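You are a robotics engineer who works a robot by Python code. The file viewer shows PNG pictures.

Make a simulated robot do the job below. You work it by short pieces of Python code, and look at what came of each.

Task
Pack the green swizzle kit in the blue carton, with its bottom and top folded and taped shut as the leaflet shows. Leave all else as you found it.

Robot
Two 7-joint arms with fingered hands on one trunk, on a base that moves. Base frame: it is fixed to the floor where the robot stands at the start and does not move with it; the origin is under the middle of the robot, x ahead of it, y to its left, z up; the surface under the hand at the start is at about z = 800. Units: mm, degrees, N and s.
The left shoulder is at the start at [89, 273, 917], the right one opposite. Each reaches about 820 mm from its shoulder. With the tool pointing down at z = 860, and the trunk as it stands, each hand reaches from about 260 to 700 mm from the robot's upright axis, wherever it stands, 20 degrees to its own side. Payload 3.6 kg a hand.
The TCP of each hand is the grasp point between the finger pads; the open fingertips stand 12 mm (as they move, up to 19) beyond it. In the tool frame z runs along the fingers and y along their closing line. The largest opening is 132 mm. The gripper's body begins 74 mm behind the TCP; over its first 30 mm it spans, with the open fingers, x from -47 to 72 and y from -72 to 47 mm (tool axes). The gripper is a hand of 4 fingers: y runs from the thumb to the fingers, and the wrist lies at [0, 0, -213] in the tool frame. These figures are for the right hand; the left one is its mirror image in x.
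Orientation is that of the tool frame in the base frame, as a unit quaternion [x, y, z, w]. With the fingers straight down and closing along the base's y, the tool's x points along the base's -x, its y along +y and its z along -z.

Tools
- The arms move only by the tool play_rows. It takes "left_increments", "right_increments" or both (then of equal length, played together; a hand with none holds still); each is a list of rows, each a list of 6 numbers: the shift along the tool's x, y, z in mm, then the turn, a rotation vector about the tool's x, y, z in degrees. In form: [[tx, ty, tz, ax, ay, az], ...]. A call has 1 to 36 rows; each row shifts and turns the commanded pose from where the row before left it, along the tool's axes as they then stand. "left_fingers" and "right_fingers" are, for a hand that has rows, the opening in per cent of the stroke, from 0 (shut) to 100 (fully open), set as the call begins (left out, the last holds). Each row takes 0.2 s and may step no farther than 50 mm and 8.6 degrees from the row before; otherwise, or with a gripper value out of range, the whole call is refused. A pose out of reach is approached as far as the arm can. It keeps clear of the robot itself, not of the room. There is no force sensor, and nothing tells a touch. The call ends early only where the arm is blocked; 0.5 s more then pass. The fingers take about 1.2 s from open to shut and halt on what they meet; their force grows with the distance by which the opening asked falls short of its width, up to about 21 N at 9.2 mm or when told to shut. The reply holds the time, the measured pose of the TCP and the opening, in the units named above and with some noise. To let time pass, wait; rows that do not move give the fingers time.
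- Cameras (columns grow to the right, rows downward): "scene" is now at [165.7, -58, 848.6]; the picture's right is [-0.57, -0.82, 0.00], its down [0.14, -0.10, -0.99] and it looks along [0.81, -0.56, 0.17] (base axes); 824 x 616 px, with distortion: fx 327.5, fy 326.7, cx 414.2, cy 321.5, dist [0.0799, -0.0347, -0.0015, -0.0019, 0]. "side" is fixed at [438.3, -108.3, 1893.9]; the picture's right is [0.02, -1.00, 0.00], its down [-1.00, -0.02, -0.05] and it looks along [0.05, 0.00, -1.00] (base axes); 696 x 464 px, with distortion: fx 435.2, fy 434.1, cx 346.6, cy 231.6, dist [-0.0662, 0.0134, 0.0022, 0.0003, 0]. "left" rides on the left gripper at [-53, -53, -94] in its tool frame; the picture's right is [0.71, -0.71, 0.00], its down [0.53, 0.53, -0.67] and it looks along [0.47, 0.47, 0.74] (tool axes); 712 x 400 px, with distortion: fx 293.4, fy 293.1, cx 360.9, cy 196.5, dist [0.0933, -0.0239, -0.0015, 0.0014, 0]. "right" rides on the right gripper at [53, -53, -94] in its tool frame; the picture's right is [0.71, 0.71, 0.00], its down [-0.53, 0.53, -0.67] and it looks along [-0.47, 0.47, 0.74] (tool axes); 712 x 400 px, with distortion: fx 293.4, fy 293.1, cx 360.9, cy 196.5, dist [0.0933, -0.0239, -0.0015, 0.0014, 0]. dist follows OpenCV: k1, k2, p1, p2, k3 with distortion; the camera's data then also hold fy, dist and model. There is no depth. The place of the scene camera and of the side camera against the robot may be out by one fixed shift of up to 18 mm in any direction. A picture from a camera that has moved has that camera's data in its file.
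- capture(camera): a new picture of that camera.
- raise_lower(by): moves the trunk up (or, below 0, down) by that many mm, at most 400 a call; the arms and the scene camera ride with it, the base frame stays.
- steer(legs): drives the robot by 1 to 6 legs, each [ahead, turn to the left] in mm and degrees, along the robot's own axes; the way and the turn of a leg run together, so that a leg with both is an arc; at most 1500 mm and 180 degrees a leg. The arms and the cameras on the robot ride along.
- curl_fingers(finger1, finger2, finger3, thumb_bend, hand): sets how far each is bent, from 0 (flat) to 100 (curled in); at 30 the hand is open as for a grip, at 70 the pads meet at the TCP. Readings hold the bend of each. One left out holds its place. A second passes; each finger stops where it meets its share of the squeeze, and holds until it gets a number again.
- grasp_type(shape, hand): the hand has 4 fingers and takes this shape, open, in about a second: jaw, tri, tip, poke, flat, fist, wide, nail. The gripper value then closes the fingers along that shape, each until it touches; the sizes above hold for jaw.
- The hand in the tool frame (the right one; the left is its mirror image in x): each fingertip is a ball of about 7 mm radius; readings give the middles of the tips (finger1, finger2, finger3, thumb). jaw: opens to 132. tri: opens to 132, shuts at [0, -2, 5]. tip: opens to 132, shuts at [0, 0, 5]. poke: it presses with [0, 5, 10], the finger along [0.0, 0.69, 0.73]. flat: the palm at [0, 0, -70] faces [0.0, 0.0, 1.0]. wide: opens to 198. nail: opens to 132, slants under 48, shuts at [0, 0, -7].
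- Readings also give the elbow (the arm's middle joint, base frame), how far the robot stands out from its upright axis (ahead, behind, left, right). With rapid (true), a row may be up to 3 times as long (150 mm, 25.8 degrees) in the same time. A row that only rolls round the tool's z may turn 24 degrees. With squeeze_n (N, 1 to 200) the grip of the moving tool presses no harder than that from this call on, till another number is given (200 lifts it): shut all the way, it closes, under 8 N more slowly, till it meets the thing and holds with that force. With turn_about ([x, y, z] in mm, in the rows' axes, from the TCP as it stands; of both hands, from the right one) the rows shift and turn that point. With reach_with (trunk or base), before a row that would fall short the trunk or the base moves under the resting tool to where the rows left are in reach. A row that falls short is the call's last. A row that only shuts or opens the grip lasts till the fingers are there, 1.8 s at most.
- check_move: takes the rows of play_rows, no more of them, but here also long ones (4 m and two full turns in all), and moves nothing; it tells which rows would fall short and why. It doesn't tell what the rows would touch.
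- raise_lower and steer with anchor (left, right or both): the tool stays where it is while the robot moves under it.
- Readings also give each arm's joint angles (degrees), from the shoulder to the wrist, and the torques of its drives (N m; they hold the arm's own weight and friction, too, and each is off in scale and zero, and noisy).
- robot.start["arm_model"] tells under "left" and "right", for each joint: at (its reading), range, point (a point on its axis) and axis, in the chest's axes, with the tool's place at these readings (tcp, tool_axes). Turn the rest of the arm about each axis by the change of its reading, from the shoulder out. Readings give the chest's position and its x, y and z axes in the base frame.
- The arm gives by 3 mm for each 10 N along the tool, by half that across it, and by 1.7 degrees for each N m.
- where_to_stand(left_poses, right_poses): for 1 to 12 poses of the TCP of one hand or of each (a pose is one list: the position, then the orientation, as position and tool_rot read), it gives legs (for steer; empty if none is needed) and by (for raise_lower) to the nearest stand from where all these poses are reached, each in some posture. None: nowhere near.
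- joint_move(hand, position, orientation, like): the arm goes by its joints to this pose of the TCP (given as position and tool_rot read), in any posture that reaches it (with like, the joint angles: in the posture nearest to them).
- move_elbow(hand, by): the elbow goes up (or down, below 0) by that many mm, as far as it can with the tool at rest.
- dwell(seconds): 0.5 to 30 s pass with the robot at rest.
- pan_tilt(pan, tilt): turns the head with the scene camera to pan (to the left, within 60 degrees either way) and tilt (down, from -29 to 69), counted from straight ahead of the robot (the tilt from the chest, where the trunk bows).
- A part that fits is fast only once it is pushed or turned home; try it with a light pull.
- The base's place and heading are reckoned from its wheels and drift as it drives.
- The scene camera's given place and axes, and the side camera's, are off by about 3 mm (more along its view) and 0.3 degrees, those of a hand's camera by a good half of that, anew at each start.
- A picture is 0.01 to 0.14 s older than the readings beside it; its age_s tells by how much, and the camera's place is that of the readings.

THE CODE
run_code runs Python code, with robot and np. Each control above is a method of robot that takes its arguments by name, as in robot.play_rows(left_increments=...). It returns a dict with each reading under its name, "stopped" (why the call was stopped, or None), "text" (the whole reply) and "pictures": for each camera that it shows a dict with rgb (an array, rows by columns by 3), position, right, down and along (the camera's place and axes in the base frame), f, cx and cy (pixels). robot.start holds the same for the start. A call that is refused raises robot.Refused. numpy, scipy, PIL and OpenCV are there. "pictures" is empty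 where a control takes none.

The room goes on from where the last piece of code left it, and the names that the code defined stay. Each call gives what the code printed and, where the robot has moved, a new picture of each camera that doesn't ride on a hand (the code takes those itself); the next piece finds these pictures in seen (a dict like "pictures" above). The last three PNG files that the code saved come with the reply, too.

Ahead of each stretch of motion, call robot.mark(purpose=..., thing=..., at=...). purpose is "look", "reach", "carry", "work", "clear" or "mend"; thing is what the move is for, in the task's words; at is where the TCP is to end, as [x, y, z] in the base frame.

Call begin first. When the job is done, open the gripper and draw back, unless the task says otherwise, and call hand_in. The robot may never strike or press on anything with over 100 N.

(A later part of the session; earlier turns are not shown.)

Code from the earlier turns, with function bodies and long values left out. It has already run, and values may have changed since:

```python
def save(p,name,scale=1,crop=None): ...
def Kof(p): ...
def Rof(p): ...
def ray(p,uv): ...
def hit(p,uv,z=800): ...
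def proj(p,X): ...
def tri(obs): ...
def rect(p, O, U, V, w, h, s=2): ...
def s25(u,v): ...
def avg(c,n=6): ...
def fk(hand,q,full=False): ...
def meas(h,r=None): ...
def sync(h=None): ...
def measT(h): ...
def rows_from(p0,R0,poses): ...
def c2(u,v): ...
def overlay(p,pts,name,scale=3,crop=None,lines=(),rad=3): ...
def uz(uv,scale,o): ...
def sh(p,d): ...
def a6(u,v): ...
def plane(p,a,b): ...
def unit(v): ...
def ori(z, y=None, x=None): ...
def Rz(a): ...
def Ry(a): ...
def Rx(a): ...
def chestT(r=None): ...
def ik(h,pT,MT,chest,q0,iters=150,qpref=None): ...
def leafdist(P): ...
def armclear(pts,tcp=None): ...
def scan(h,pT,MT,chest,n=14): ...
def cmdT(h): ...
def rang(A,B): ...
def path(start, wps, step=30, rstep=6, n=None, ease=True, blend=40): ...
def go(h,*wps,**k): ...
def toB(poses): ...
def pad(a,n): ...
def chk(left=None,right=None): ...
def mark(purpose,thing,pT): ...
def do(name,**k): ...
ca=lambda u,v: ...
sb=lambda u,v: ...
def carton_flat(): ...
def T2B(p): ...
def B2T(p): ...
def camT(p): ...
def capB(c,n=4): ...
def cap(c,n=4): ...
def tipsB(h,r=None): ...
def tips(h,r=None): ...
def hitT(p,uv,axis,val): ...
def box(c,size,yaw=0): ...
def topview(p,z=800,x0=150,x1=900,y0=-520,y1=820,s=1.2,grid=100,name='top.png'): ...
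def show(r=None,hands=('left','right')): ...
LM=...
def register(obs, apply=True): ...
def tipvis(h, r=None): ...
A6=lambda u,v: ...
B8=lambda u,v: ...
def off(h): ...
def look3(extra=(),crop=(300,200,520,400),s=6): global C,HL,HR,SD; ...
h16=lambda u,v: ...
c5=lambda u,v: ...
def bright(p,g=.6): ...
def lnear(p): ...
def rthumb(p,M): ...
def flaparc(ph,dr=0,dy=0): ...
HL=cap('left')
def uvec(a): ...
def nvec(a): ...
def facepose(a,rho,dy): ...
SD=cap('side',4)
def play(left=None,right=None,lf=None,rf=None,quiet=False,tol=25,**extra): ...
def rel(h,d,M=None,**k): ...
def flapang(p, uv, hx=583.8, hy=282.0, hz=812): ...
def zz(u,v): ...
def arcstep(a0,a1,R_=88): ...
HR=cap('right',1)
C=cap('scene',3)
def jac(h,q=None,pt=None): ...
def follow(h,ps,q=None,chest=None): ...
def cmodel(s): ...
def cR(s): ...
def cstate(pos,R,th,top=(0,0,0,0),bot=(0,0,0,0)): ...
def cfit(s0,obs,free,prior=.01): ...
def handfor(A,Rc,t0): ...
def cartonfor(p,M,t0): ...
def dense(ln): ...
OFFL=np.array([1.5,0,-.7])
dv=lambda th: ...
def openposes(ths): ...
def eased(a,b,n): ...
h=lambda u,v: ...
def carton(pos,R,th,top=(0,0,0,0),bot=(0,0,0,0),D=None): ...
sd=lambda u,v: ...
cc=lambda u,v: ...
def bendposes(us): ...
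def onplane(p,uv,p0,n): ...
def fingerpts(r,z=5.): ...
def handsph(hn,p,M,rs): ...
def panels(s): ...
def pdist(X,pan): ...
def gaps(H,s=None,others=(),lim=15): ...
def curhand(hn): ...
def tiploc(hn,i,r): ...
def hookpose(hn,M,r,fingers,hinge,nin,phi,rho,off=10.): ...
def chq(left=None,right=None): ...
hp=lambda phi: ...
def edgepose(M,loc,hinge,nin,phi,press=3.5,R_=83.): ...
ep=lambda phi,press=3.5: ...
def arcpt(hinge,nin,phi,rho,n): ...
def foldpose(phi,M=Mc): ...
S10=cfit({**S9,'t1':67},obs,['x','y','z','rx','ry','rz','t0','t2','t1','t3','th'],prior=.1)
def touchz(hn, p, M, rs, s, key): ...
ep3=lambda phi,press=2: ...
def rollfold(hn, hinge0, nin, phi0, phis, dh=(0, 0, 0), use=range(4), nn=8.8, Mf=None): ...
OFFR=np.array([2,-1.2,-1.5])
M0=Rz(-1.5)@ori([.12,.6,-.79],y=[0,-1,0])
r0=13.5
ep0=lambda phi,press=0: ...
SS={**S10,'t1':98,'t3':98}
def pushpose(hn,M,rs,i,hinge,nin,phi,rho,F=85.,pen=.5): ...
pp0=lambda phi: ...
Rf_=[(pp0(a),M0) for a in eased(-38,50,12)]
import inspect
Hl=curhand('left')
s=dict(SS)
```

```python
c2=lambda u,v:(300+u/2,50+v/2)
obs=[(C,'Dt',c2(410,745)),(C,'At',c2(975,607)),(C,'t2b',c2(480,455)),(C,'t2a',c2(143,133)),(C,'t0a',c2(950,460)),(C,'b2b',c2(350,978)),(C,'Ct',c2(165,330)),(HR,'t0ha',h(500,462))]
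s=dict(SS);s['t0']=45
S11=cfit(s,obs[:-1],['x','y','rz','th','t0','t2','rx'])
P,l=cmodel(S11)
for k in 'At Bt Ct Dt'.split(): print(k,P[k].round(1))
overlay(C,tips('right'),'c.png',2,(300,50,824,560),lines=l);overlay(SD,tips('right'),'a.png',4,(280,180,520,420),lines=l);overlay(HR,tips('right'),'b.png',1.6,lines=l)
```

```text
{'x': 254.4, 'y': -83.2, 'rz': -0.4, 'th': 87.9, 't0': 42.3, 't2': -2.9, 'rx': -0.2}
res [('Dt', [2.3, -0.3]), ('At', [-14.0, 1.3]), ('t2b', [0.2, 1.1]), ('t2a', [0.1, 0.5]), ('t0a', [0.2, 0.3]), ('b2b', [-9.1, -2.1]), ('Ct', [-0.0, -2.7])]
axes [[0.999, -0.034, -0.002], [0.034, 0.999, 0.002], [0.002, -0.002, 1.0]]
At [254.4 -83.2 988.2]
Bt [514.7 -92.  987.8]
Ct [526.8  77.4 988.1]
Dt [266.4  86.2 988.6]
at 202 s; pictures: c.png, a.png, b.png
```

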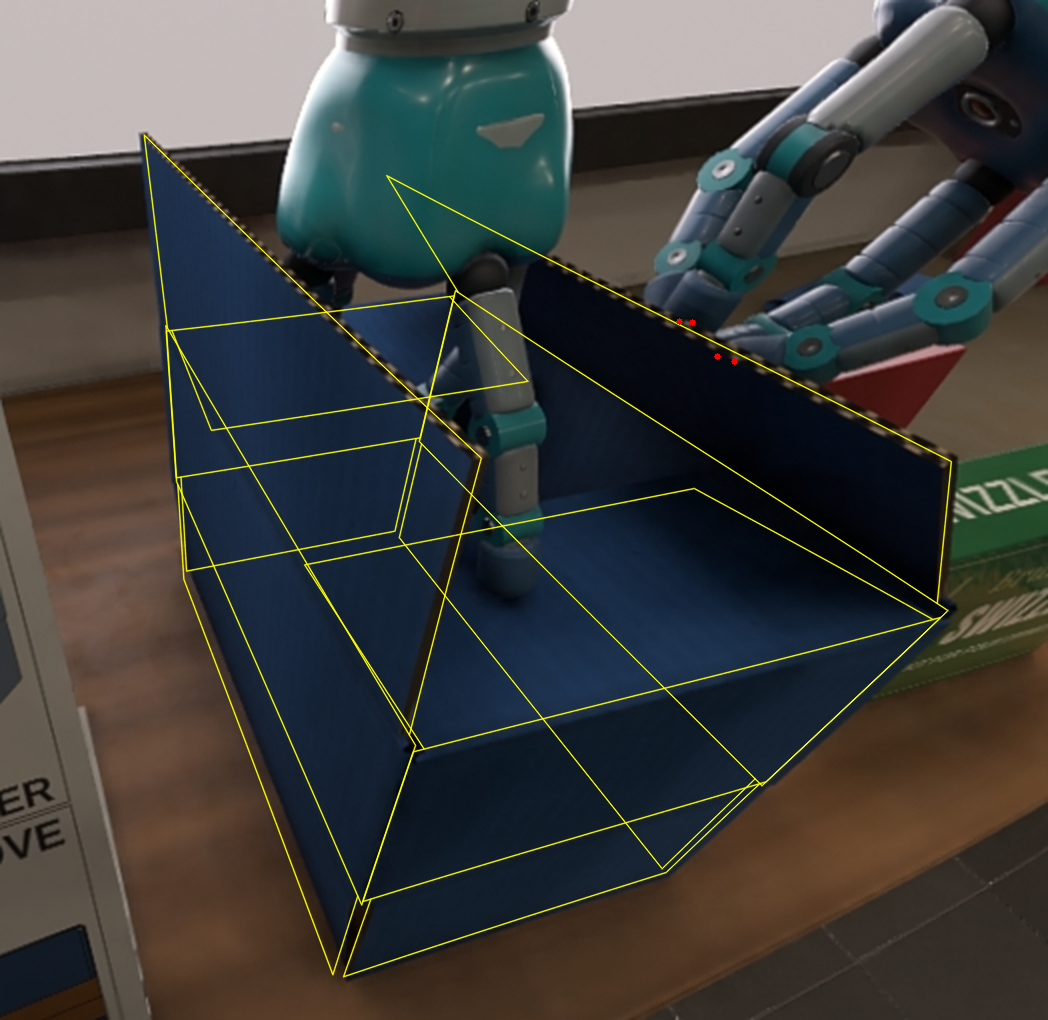

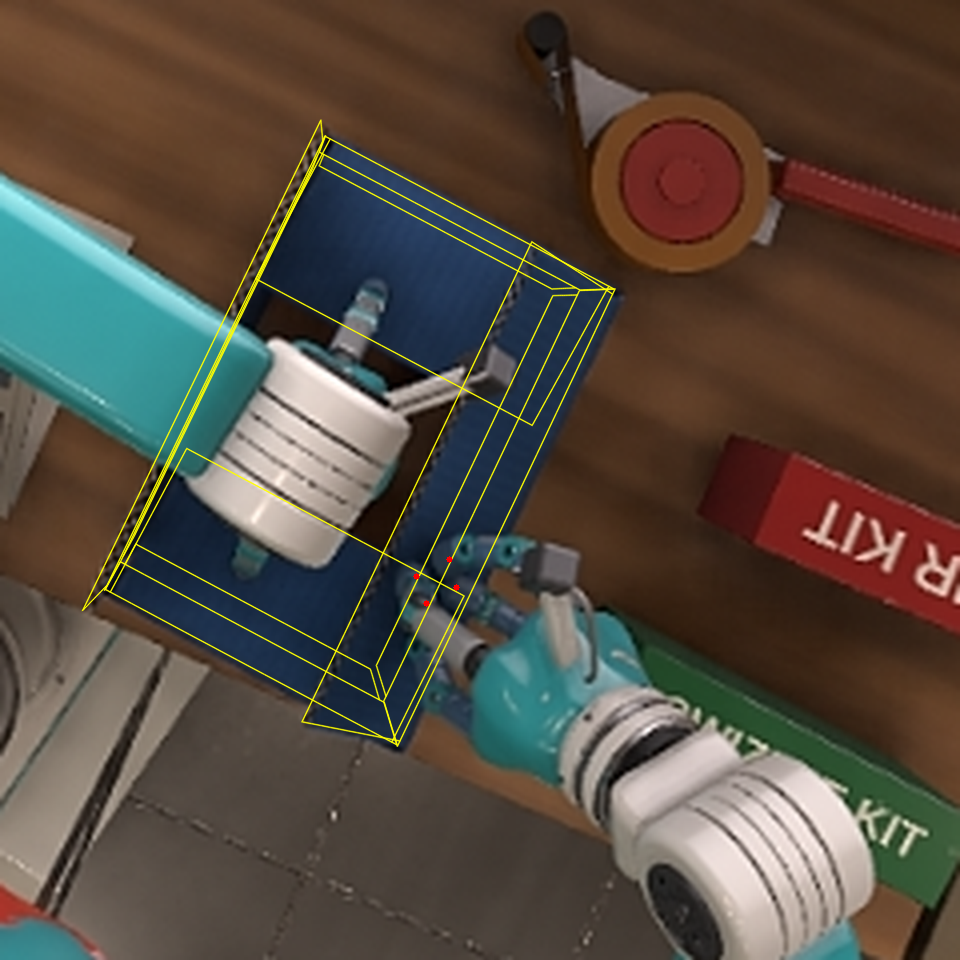

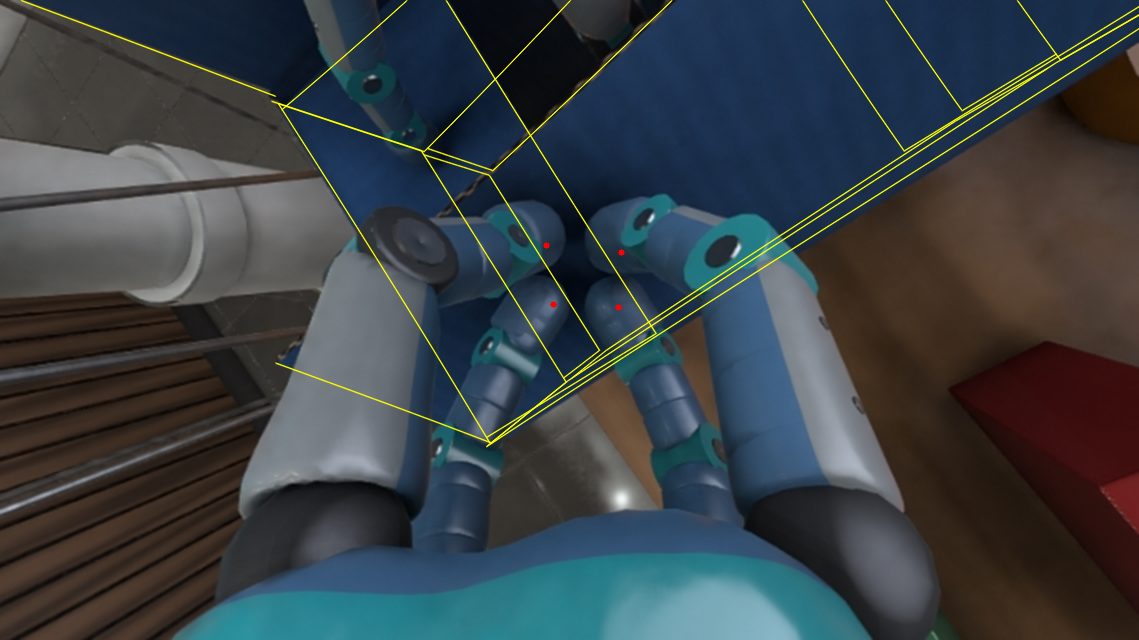

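```python
SS=dict(S11);P,l=cmodel(SS)
E=unit((P['Bt']-P['At'])*[1,1,0]);N0=np.cross([0,0,1.],E);N2=-N0
def onh(a,b,X): return a+(b-a)*(X-a[0])/(b[0]-a[0])
H0=onh(P['At'],P['Bt'],344);XL=392;H2=onh(P['Dt'],P['Ct'],XL)
print(H0,H2,E,(tips('right')-H0)@arcpt([0,0,0],N0,42.3,0,1),(tips('right')-H0)@arcpt([0,0,0],N0,42.3,1,0))
def Mt(tau,nin=None):
    nin=N2 if nin is None else nin
    a=np.radians(tau);return ori(nin*np.sin(a)+np.array([0,0,-1.])*np.cos(a),x=-E)
rL=55
print(tiploc('left',0,rL),tiploc('left',3,rL),tiploc('left',0,76))
def pl2(phi,nn=10,rho=None,tau=None,H=None):
    H=H2 if H is None else H
    tau=35*min(1,(90-phi)/70) if tau is None else tau
    M=Mt(tau);rho=72-.09*max(phi,0) if rho is None else rho
    c=arcpt(H,N2,phi,rho,nn);loc=(tiploc('left',0,rL)+tiploc('left',2,rL))/2
    return c-M@loc-OFFL,M
Rr=rollfold('right',H0,N0,42.3,[45,48,52,57,63,70,77,83,88,90])
print([np.round(p).tolist() for p,M in Rr])
for phi in (-12,-3,10,20,30,45,60,75,85,90):
    p,M=pl2(phi);s=dict(SS);s['t0']=90;s['t2']=max(phi,-3);s['t1']=s['t3']=90
    print(phi,p.round(),gaps(handsph('left',p+OFFL,M,rL),s,[handsph('right',*Rr[-1],r0)],12))
pc,Mc=cmdT('left')
for dz in (0,20,40,60,80,110):
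    s=dict(SS);s['t0']=45
    print(dz,gaps(handsph('left',pc+[0,3,dz],Mc,[76,8,76,8]),s,[curhand('right')],15))
```

```text
[344.  -86.2 988.1] [392.   82.  988.4] [ 1. -0. -0.] [14.7 16.1 12.4 10.6] [53.5 39.5 50.9 66.3]
[-55.   0.   5.] [  0. -55.   5.] [-76.   0.   5.]
[[342.0, -59.0, 1036.0], [342.0, -56.0, 1034.0], [342.0, -53.0, 1030.0], [342.0, -50.0, 1027.0], [342.0, -48.0, 1023.0], [342.0, -46.0, 1019.0], [342.0, -44.0, 1015.0], [342.0, -43.0, 1011.0], [342.0, -43.0, 1008.0], [342.0, -42.0, 1007.0]]
-12 [ 391.  110. 1062.] {'t2': (11.3, 'f1.0'), 'leaf': (-9.1, 'f2.4')}
-3 [ 391.   99. 1065.] {'t2': (0.2, 'f1.0'), 'leaf': (-10.9, 'f2.4')}
10 [ 391.   82. 1065.] {'t2': (0.1, 'f3.0'), 'leaf': (-3.3, 'f2.4')}
20 [ 390.   70. 1063.] {'t2': (0.1, 'f3.0'), 'leaf': (8.8, 'f2.4')}
30 [ 390.   58. 1058.] {'t2': (0.1, 'f3.0'), 'leaf': (20.9, 'f2.4')}
45 [ 389.   43. 1049.] {'t2': (0.1, 'f3.0')}
60 [ 389.   31. 1036.] {'t2': (0.1, 'f3.0'), 'hand': (21.7, 'f4.0', 'f1.3')}
75 [ 388.   22. 1021.] {'W2': (10.2, 'f2.0'), 't2': (0.1, 'f3.0'), 'hand': (8.2, 'f4.1', 'f1.3')}
85 [ 388.   19. 1010.] {'t0': (8.2, 'f4.0'), 't1': (8.8, 'f1.0'), 'W2': (5.6, 'f2.0'), 't2': (0.1, 'f3.0'), 't3': (8.6, 'f3.0'), 'hand': (3.6, 'f4.2', 'f1.3')}
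90 [ 388.   18. 1004.] {'t0': (0.3, 'f4.0'), 't1': (3.2, 'f1.0'), 'W2': (3.4, 'f2.0'), 't2': (0.0, 'f2.0'), 't3': (3.0, 'f3.0'), 'hand': (2.4, 'f4.3', 'f1.3')}
0 {'t0': (11.4, 'f4.5'), 't1': (-2.7, 'f1.0'), 't2': (7.6, 'f2.7'), 't3': (-4.6, 'f3.0')}
20 {'t0': (8.6, 'f4.4'), 't2': (9.4, 'f2.4')}
40 {'t2': (10.3, 'f2.4')}
60 {'t2': (12.4, 'f2.4')}
80 {}
110 {}
at 202 s; pictures: none, as the robot has not moved
```

```python
XL=404;H2=onh(P['Dt'],P['Ct'],XL);RS=[55,8,55,55]
def pl2(phi,nn=10,rho=None,tau=None,H=None):
    H=H2 if H is None else H
    tau=17*min(1,(90-phi)/50) if tau is None else tau
    M=Mt(tau);rho=73-.1*max(phi,0) if rho is None else rho
    c=arcpt(H,N2,phi,rho,nn);loc=(tiploc('left',0,rL)+tiploc('left',2,rL))/2
    return c-M@loc-OFFL,M
for phi in (-10,-3,10,20,30,45,60,75,85,90):
    p,M=pl2(phi);s=dict(SS);s['t0']=90;s['t2']=max(phi,-3);s['t1']=s['t3']=90
    print(phi,p.round(),gaps(handsph('left',p+OFFL,M,RS),s,[handsph('right',*Rr[-1],r0)],12))
pa,Ma=pl2(-10)
La=go('left',(pc+[2,4,60],Mc),(pc+[6,12,108],Mc),n=7)
La2=path(La[-1],[(np.array([pa[0],pa[1]-8,1098]),Ma),(pa,Ma)],n=6,blend=14)
for p,M in La2:
    s=dict(SS);s['t0']=90;s['t1']=s['t3']=90
    print(p.round(),gaps(handsph('left',p+OFFL,M,RS),s,[handsph('right',*Rr[-1],r0)],15))
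Lf=[pl2(a) for a in (-3,5,15,26,37,48,59,69,78,85,89,90)]
print(chq(left=La+La2+Lf))
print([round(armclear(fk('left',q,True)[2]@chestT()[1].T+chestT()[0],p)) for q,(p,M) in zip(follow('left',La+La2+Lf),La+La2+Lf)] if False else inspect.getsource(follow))
```

```text
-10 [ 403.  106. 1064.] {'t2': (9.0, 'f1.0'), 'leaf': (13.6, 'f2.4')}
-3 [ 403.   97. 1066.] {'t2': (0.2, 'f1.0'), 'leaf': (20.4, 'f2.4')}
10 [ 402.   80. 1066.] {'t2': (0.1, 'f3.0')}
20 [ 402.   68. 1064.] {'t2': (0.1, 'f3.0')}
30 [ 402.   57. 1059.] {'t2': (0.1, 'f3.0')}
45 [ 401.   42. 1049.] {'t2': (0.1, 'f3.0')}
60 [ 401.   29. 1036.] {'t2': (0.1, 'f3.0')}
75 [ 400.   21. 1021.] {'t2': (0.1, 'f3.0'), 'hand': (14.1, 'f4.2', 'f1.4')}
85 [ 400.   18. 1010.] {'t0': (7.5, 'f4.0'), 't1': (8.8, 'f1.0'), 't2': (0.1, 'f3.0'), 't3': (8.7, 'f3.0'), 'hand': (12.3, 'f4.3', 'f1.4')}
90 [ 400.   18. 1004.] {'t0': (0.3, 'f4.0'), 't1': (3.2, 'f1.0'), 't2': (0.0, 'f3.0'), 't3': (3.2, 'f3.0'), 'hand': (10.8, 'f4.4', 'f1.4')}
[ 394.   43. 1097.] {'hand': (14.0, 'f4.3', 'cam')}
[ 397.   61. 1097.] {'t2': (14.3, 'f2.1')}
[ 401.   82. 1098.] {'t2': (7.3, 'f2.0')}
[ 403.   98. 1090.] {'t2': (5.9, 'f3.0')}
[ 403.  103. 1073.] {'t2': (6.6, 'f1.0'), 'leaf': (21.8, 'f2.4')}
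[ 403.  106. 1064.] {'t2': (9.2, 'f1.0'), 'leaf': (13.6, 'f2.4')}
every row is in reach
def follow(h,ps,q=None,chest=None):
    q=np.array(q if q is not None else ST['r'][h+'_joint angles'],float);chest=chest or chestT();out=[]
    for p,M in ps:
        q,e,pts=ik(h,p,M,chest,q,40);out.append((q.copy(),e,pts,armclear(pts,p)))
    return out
at 202 s; pictures: scene, side
```

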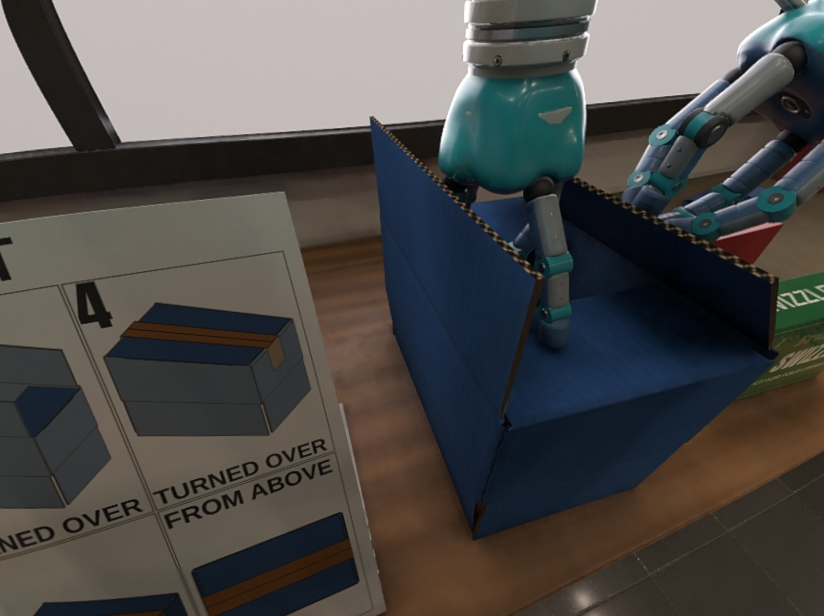

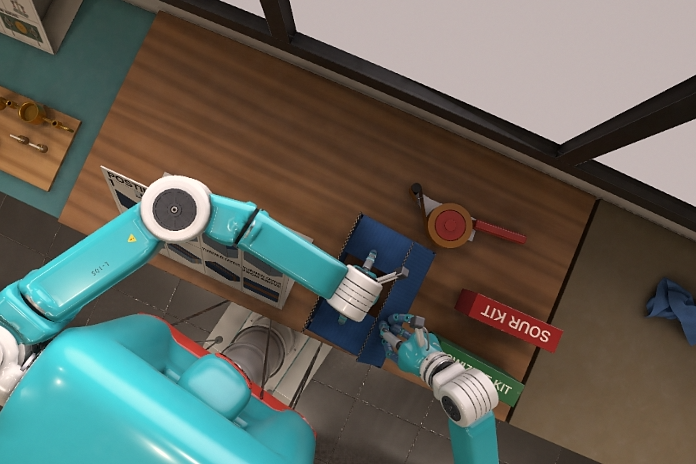

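```python
Rr=rollfold('right',H0,N0,42.3,[43.5,45,47,50,55,61,68,75,82,87,89.5])
La=go('left',(pc+[2,4,60],Mc),(pc+[6,12,108],Mc),(np.array([400,70,1100.]),Mt(10)),n=11,blend=16)
print([np.round(p).tolist() for p,M in La])
mark('work','long flap',Rr[-1][0])
play(left=La,right=Rr)
s=dict(SS);s['t0']=90;s['t1']=s['t3']=90
look3(cmodel(s)[1],crop=(300,50,824,560),s=2)
print(tips('right'))
```

```text
[[387.0, 23.0, 995.0], [388.0, 24.0, 1008.0], [388.0, 25.0, 1023.0], [389.0, 26.0, 1038.0], [389.0, 28.0, 1054.0], [391.0, 30.0, 1069.0], [392.0, 33.0, 1083.0], [394.0, 40.0, 1094.0], [396.0, 51.0, 1098.0], [399.0, 64.0, 1099.0], [400.0, 70.0, 1100.0]]
t 204.6 stopped None []
left T [ 400.2   70.6 1098.3] x [-1.0, 0.03, 0.0] y [0.03, 0.98, -0.17] z [-0.01, -0.17, -0.99] w 60.0 fingers [28.0, 69.0, 28.0, 69.0]
   err [ 0.2  0.6 -1.7] [0.1 0.1 0.1] q [95.8, 20.4, -76.9, 93.6, -85.6, 76.0, 10.0] elb [ 428.9  392.7 1332.4] leaf 131 tq [12.88, 3.78, 5.43, -1.41, 0.03, 0.02, -0.06]
right T [ 344.8  -43.5 1005.8] x [0.99, -0.03, 0.15] y [0.07, -0.8, -0.59] z [0.14, 0.6, -0.79] w 12.5 jaw [66.0, 66.0, 66.0, 66.0]
   err [ 2.7 -1.  -1.8] [ 0.  -0.2 -0. ] q [16.7, 49.1, -19.4, 126.2, 80.8, -81.8, 129.1] elb [  82.3 -317.1 1080.4] leaf 256 tq [6.95, 6.54, 4.17, 3.09, 0.29, 0.42, -0.03]
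chest [  41.4  203.3 1273.5] heading -9.9
[[ 357.8  -41.1 1003.5]
 [ 346.2  -51.2  994.1]
 [ 333.5  -40.3 1000. ]
 [ 344.2  -29.2 1009.5]]
at 205 s; pictures: scene, side, a.png, b.png, c.png
```

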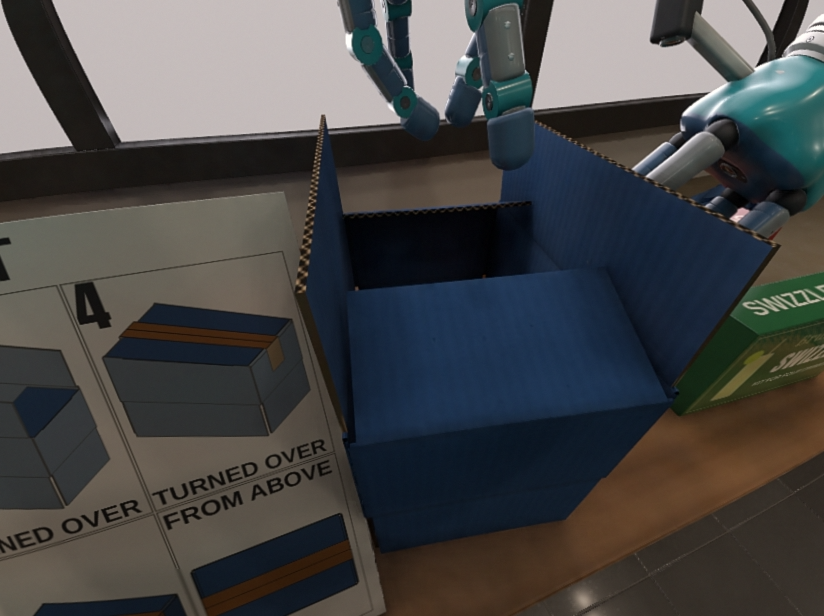

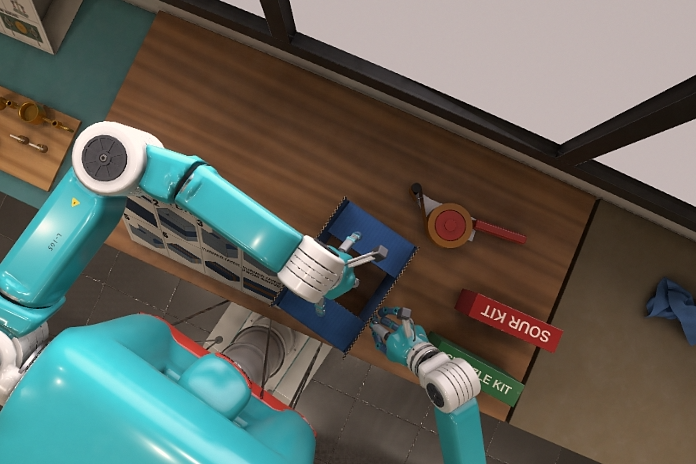

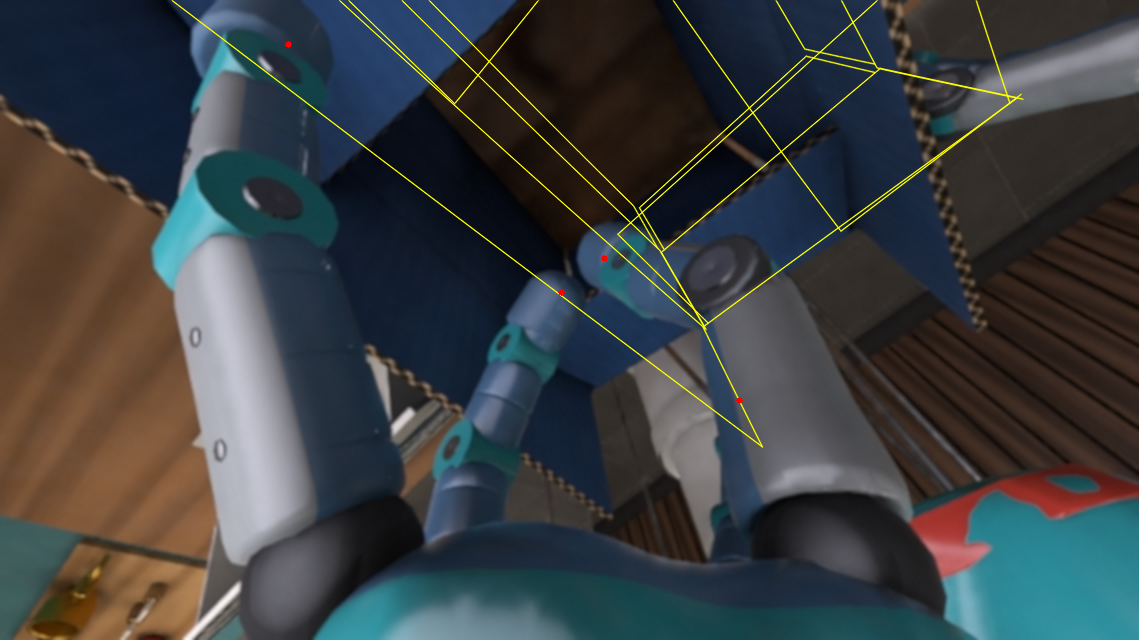

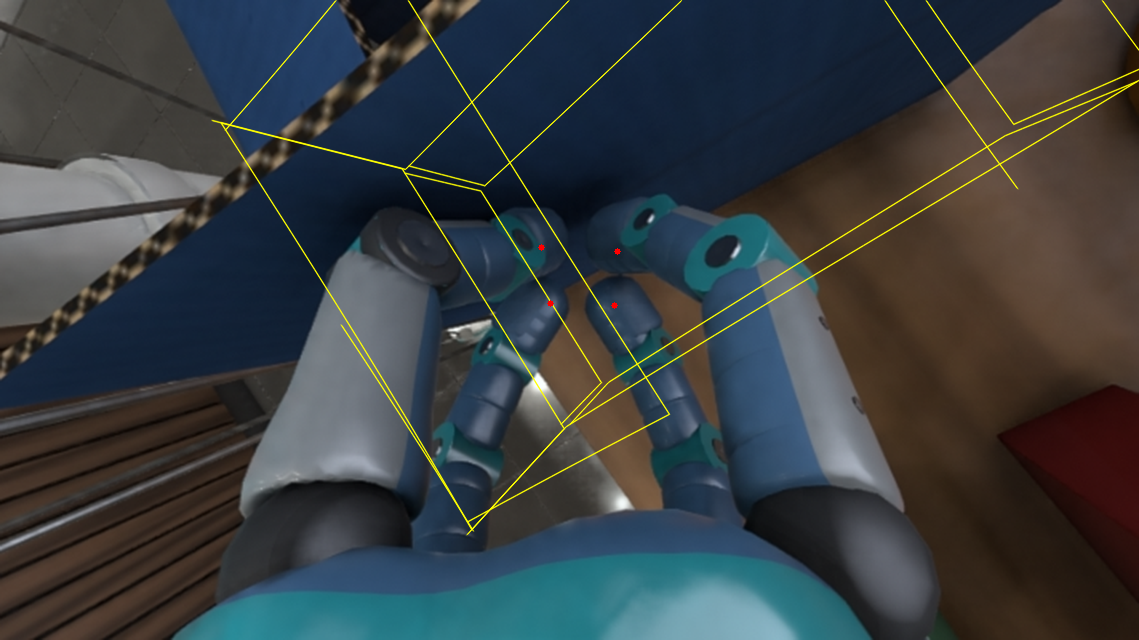

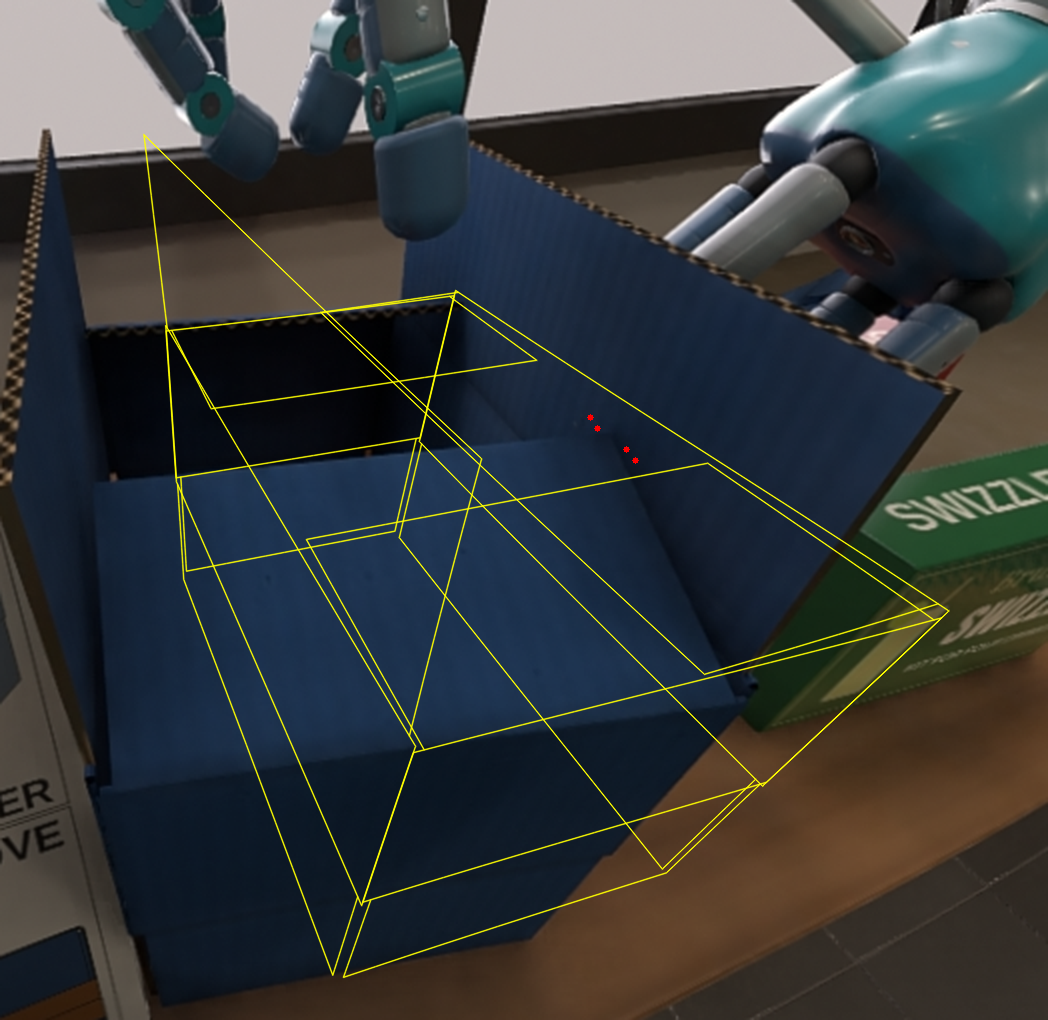

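```python
obs=[(C,'Dt',c2(90,770)),(C,'At',c2(750,685)),(C,'t2b',c2(5,480)),(C,'t2a',c2(46,130)),(C,'t0a',c2(957,390)),(C,'t0b',c2(470,143)),(C,'b3a',c2(160,1003)),(C,'b3b',c2(530,938)),(C,'t3a',c2(95,483)),(C,'t3b',c2(617,433)),(C,'t1b',c2(88,335)),
(HL,'t0a',h(980,327)),(HL,'t2b',h(610,518))]
s=dict(SS);s['t0']=5;s['t1']=70;s['t3']=60;s['y']+=60
S12=cfit(s,obs,['x','y','rz','th','t0','t2','t1','t3','b3'])
P,l=cmodel(S12)
for k in 'At Bt Ct Dt'.split(): print(k,P[k].round(1))
overlay(C,tips('right'),'c.png',2,(240,50,824,616),lines=l);overlay(SD,tips('right'),'a.png',4,(230,160,520,420),lines=l);overlay(HL,tips('left'),'b.png',1.6,lines=l)
print(LM)
```

```text
{'x': 253.0, 'y': -5.3, 'rz': -8.6, 'th': 89.3, 't0': 3.6, 't2': -2.7, 't1': 68.5, 't3': 65.6, 'b3': -1.3}
res [('Dt', [4.4, 0.5]), ('At', [-1.0, 1.4]), ('t2b', [-0.7, 0.0]), ('t2a', [2.7, 0.4]), ('t0a', [-0.3, 3.1]), ('t0b', [-22.4, -11.3]), ('b3a', [-0.1, -0.4]), ('b3b', [0.4, 0.2]), ('t3a', [0.1, -1.9]), ('t3b', [-1.1, 0.0]), ('t1b', [-0.1, 0.0]), ('t0a', [3.9, -0.1]), ('t2b', [0.5, -1.0])]
axes [[0.983, -0.183, -0.002], [0.183, 0.983, 0.002], [0.001, -0.003, 1.0]]
At [253.   -5.3 988.2]
Bt [509.  -52.9 987.8]
Ct [542.2 113.6 988.1]
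Dt [286.1 161.3 988.6]
{'hub': (602, -126.5, 856), 'roller': (652, -15, 857), 'cnr': (471, 34, 812), 'cfr': (739, 35, 812), 'redFLb': (476, -225, 800), 'redNLb': (423, -225, 800), 'redNLt': (423, -225, 930), 'redFLt': (476, -225, 930), 'redNRt': (423, -435, 930), 'redFRt': (476, -435, 930), 'grFLb': (348.3, -196.7, 800), 'grNLb': (295, -193, 800), 'grFLt': (348.3, -196.7, 930), 'grNLt': (295, -193, 930), 'leafTR': (396.5, 163.5, 1066), 'cnl': (470, 455, 806), 'cfl': (737, 457, 806), 'footFR': (437, 162.5, 804), 'slotn': (555, 292.5, 812)}
at 205 s; pictures: c.png, a.png, b.png
```

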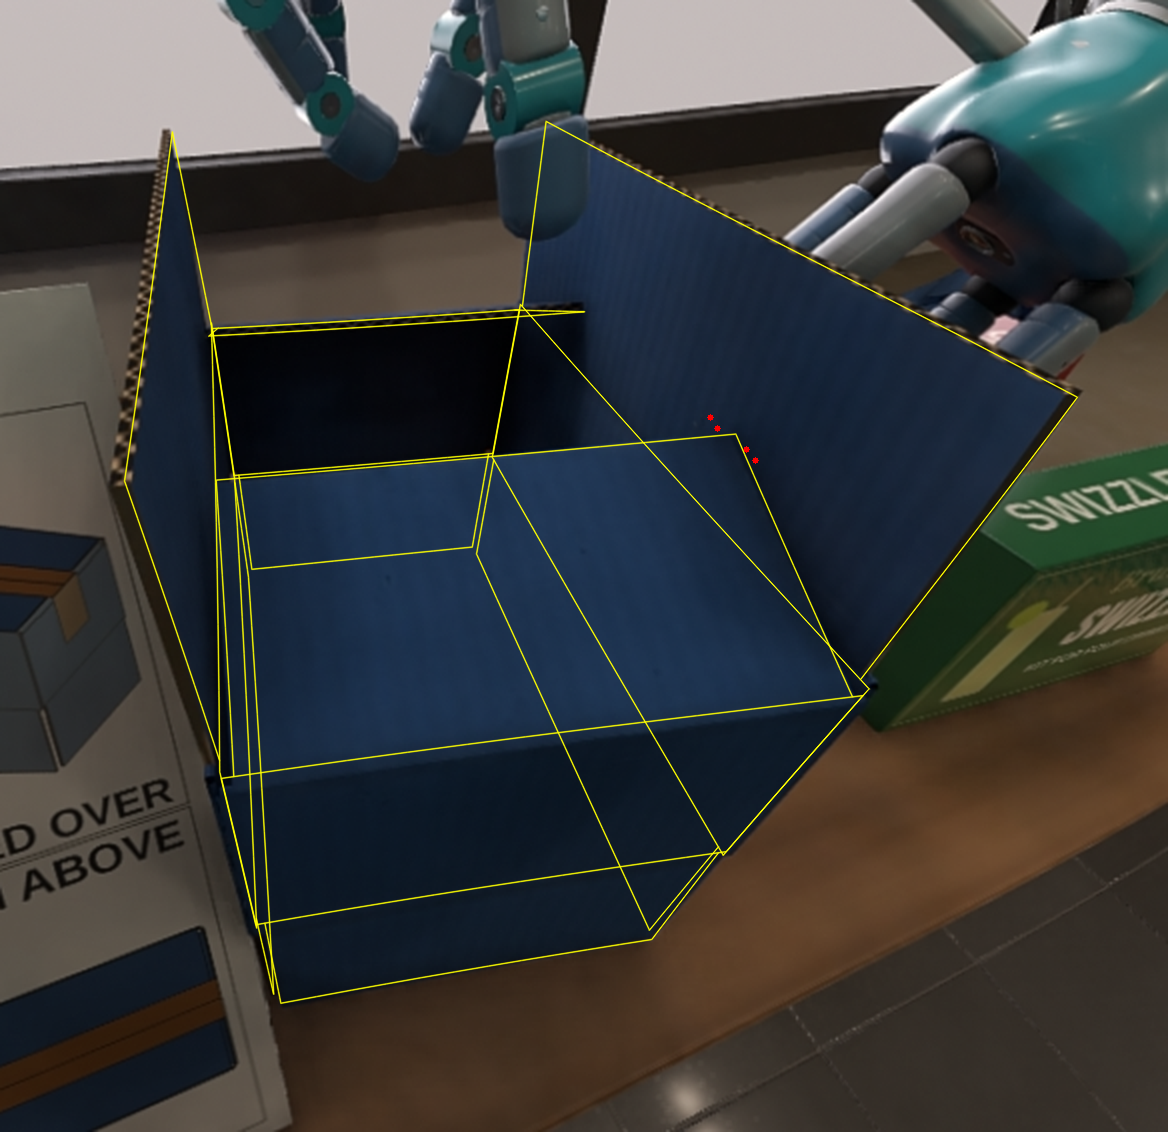

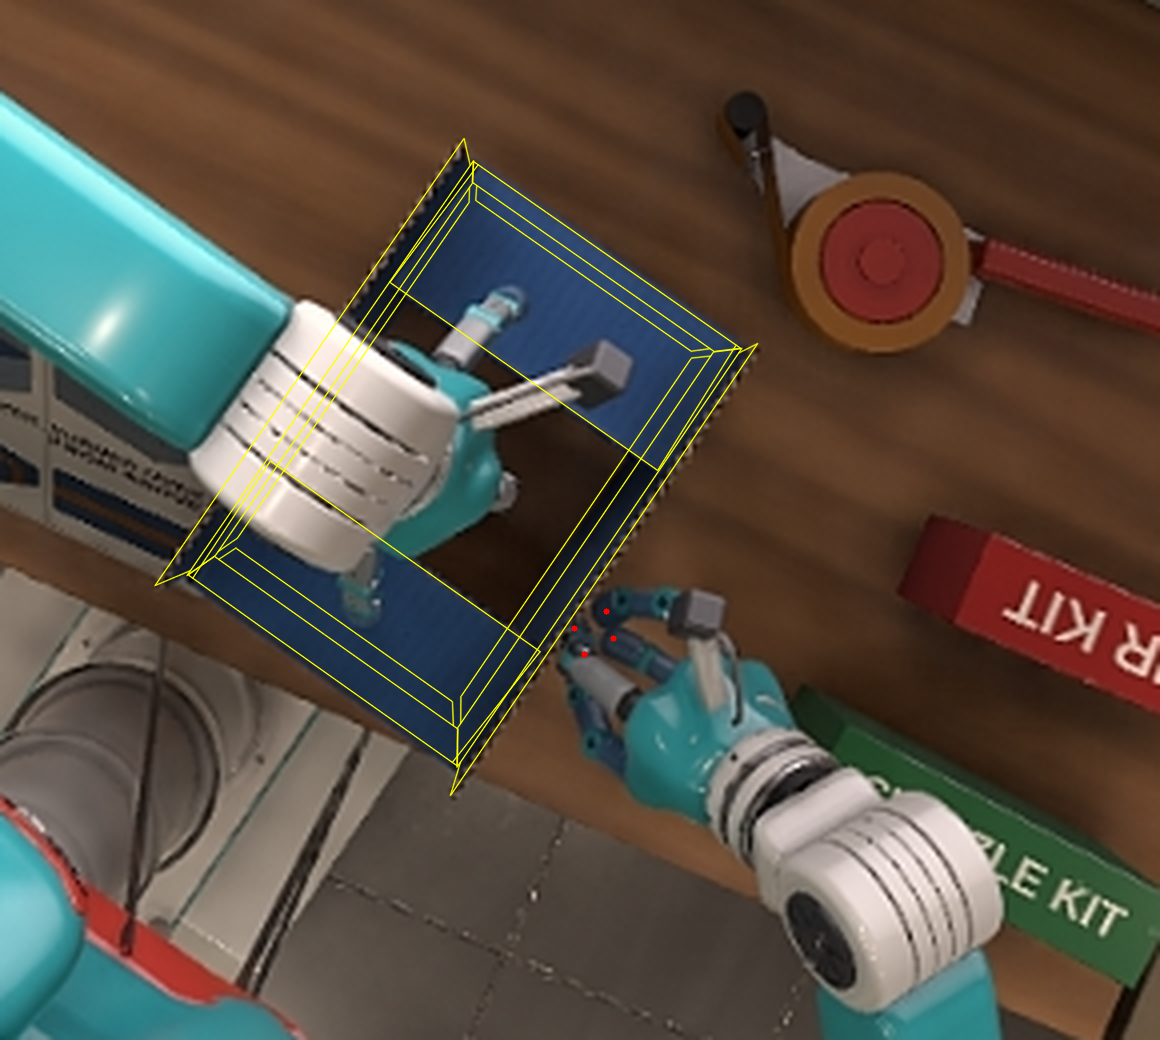

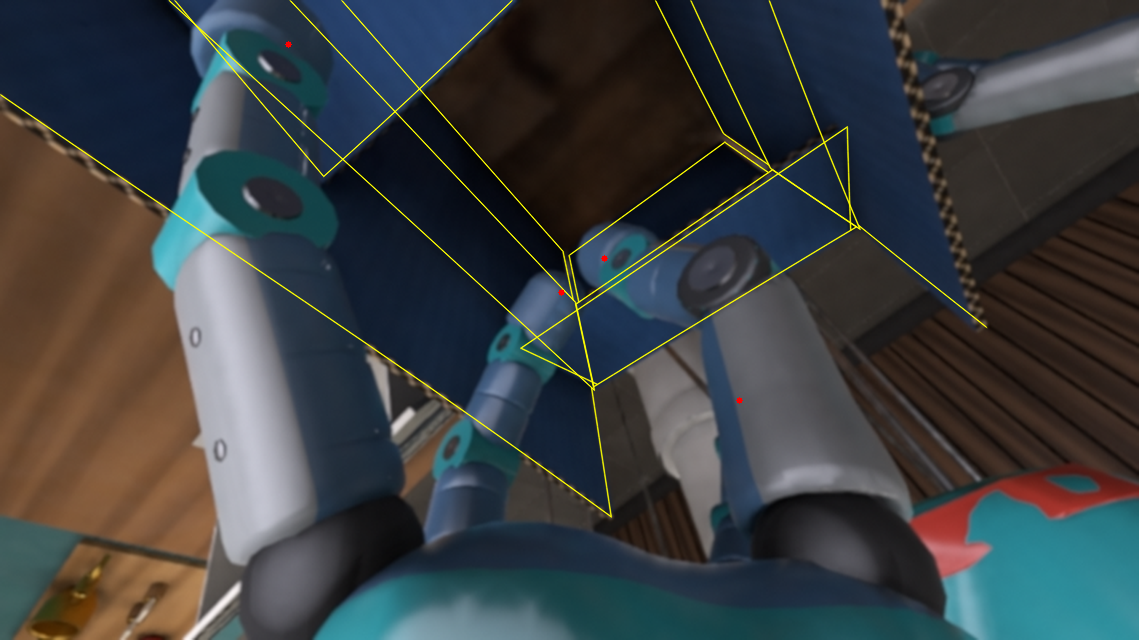

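```python
P,l=cmodel(S12);cen=(P['At']+P['Ct'])/2;E1=unit((P['Bt']-P['At'])*[1,1,0]);print(cen,E1)
def Mh(yaw,tau):
    e=Rz(yaw)@np.array([1.,0,0]);n=np.cross([0,0,1.],e);a=np.radians(tau)
    return ori(-n*np.sin(a)-np.array([0,0,1.])*np.cos(a),x=-e)
def cpos(c,yaw,dx,dy,z): return np.r_[(np.array(c)+Rz(yaw)@np.array([dx,dy,0]))[:2],z]-OFFL*[1,1,0]
def placed(s,c,yaw):
    s=dict(s);s['R0']=Rz(yaw);s['th']=89.5;s['x']=s['y']=0;P_=cmodel(s)[0];d=np.array(c)[:2]-((P_['At']+P_['Ct'])/2)[:2];s['x'],s['y']=d;return s
cF=np.array([392,-2,988.]);yF=-2
RS=[76,8,76,76]
Ld=go('left',(cpos(cen,-10.5,0,15,1060),Mh(-10.5,6)),(cpos(cen,-10.5,0,10,1015),Mh(-10.5,4)),(cpos(cen,-10.5,0,4,994),Mh(-10.5,4)),n=9)
Lp=path(Ld[-1],[(cpos(cF,yF,0,0,993),Mh(yF,8))],n=8)
s=dict(S12);s['t1']=s['t3']=95
for p,M in Ld: print(p.round(),gaps(handsph('left',p+OFFL,M,RS),s,[],12))
SF=placed(s,cF,yF);print(gaps(handsph('left',Lp[-1][0]+OFFL,Lp[-1][1],RS),SF,[],12))
PF=cmodel(SF)[0];E=Rz(yF)@np.array([1.,0,0]);N0=np.cross([0,0,1.],E);N2=-N0
H0=onh(PF['At'],PF['Bt'],346)
pp0=lambda phi:pushpose('right',M0,r0,3,H0,N0,phi,77-.3*max(phi,0))-OFFR
pr,Mr=cmdT('right')
Rb=go('right',(np.array([343,-95,1030.]),M0),(pp0(-14),M0),n=9)
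print(pp0(-14),pp0(3),chq(left=Ld+Lp,right=Rb))
for (p,M),(q,N) in zip(Ld+Lp,pad(Rb,17)): print(gaps(handsph('left',p+OFFL,M,RS),None,[handsph('right',q,N,r0)],20),end=' ')
```

```text
[397.6  54.2 988.2] [ 1.  -0.2 -0. ]
[ 400.   70. 1095.] {}
[ 400.   70. 1084.] {}
[ 399.   69. 1070.] {'t0': (8.8, 'f4.0')}
[ 399.   68. 1056.] {'t0': (5.9, 'f4.2')}
[ 398.   66. 1042.] {'t0': (4.0, 'f4.2')}
[ 398.   65. 1028.] {'t0': (2.9, 'f4.2')}
[ 398.   63. 1012.] {'t0': (1.6, 'f4.2')}
[ 397.   60. 1000.] {'W0': (8.4, 'f4.0'), 't0': (-0.6, 'f4.2'), 't1': (3.8, 'f1.0'), 't3': (3.5, 'f3.0')}
[397.  58. 994.] {'W0': (3.9, 'f4.0'), 't0': (-1.9, 'f4.2'), 't1': (-2.0, 'f1.0'), 't3': (-2.3, 'f3.0')}
{'W0': (3.2, 'f4.0'), 't0': (-4.7, 'f4.2'), 't1': (-3.2, 'f1.0'), 't3': (-3.2, 'f3.0')}
[ 343.2 -129.2 1057.2] [ 344.  -104.2 1062.2] every row is in reach
{'hand': (29.1, 'f4.2', 'cam')} {} {} {} {} {} {} {} {} {} {} {} {} {} {} {} {}
at 205 s; pictures: scene, side
```

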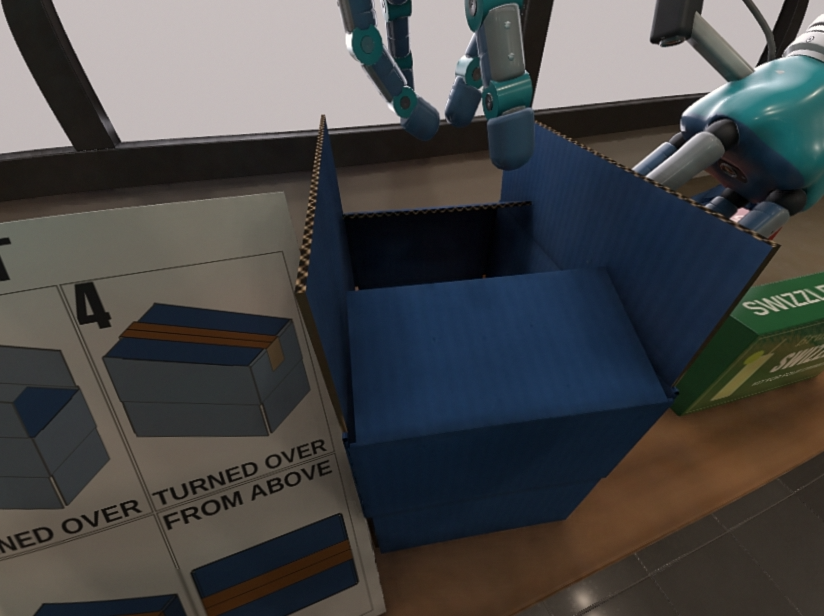

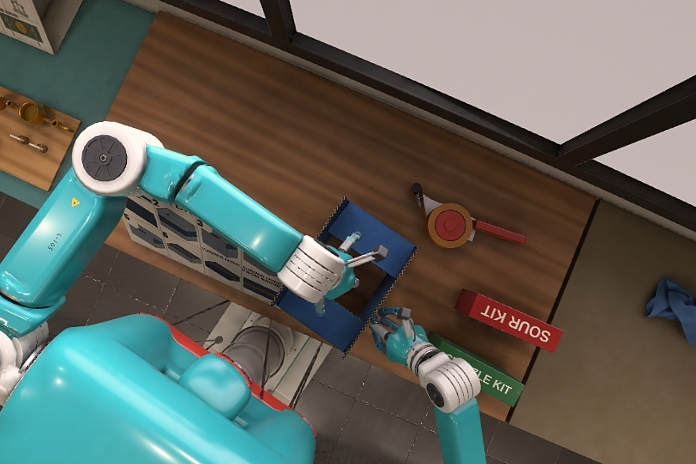

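```python
Ld=go('left',(cpos(cen,-10.5,0,16,1060),Mh(-10.5,6)),(cpos(cen,-10.5,0,14,1010),Mh(-10.5,4)),(cpos(cen,-10.5,0,8,993),Mh(-10.5,4)),n=9)
Lp=path(Ld[-1],[(cpos(cF,yF,0,4,992),Mh(yF+1,7))],n=8)
print(chq(left=Ld+Lp,right=Rb))
mark('mend','blue carton',Lp[-1][0])
do('curl_fingers',thumb_bend=30,hand='left')
play(left=Ld+Lp,right=Rb)
s=dict(SF);s['t1']=s['t3']=95
look3(cmodel(s)[1],crop=(300,50,824,560),s=2)
overlay(SD,tips('right'),'b.png',4,(230,160,520,420),lines=cmodel(s)[1])
```

```text
every row is in reach
t 209.9 stopped None []
left T [390.7   3.2 992.9] x [-1.0, 0.02, 0.0] y [0.02, 0.99, -0.12] z [-0.01, -0.12, -0.99] w 87.7 fingers [30.0, 69.0, 27.0, 32.0]
   err [0.1 1.2 0.9] [ 0.   0.2 -0.1] q [90.2, 1.6, -84.1, 71.8, -91.7, 71.4, 6.1] elb [ 397.3  315.  1265.2] leaf 148 tq [11.89, 2.62, 4.49, -1.1, -0.12, -0.18, 0.04]
right T [ 345.8 -130.5 1057.7] x [0.99, -0.03, 0.15] y [0.07, -0.8, -0.59] z [0.14, 0.6, -0.79] w 11.9 jaw [66.0, 66.0, 66.0, 66.0]
   err [ 2.6 -1.3  0.5] [ 0.  -0.2 -0. ] q [14.8, 59.3, -6.0, 120.5, 96.5, -86.4, 119.6] elb [  60.4 -351.7 1127.9] leaf 346 tq [7.26, 8.82, 4.63, 1.98, 0.29, 0.31, -0.03]
chest [  41.2  203.8 1273.5] heading -9.9
at 210 s; pictures: scene, side, a.png, c.png, b.png
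```

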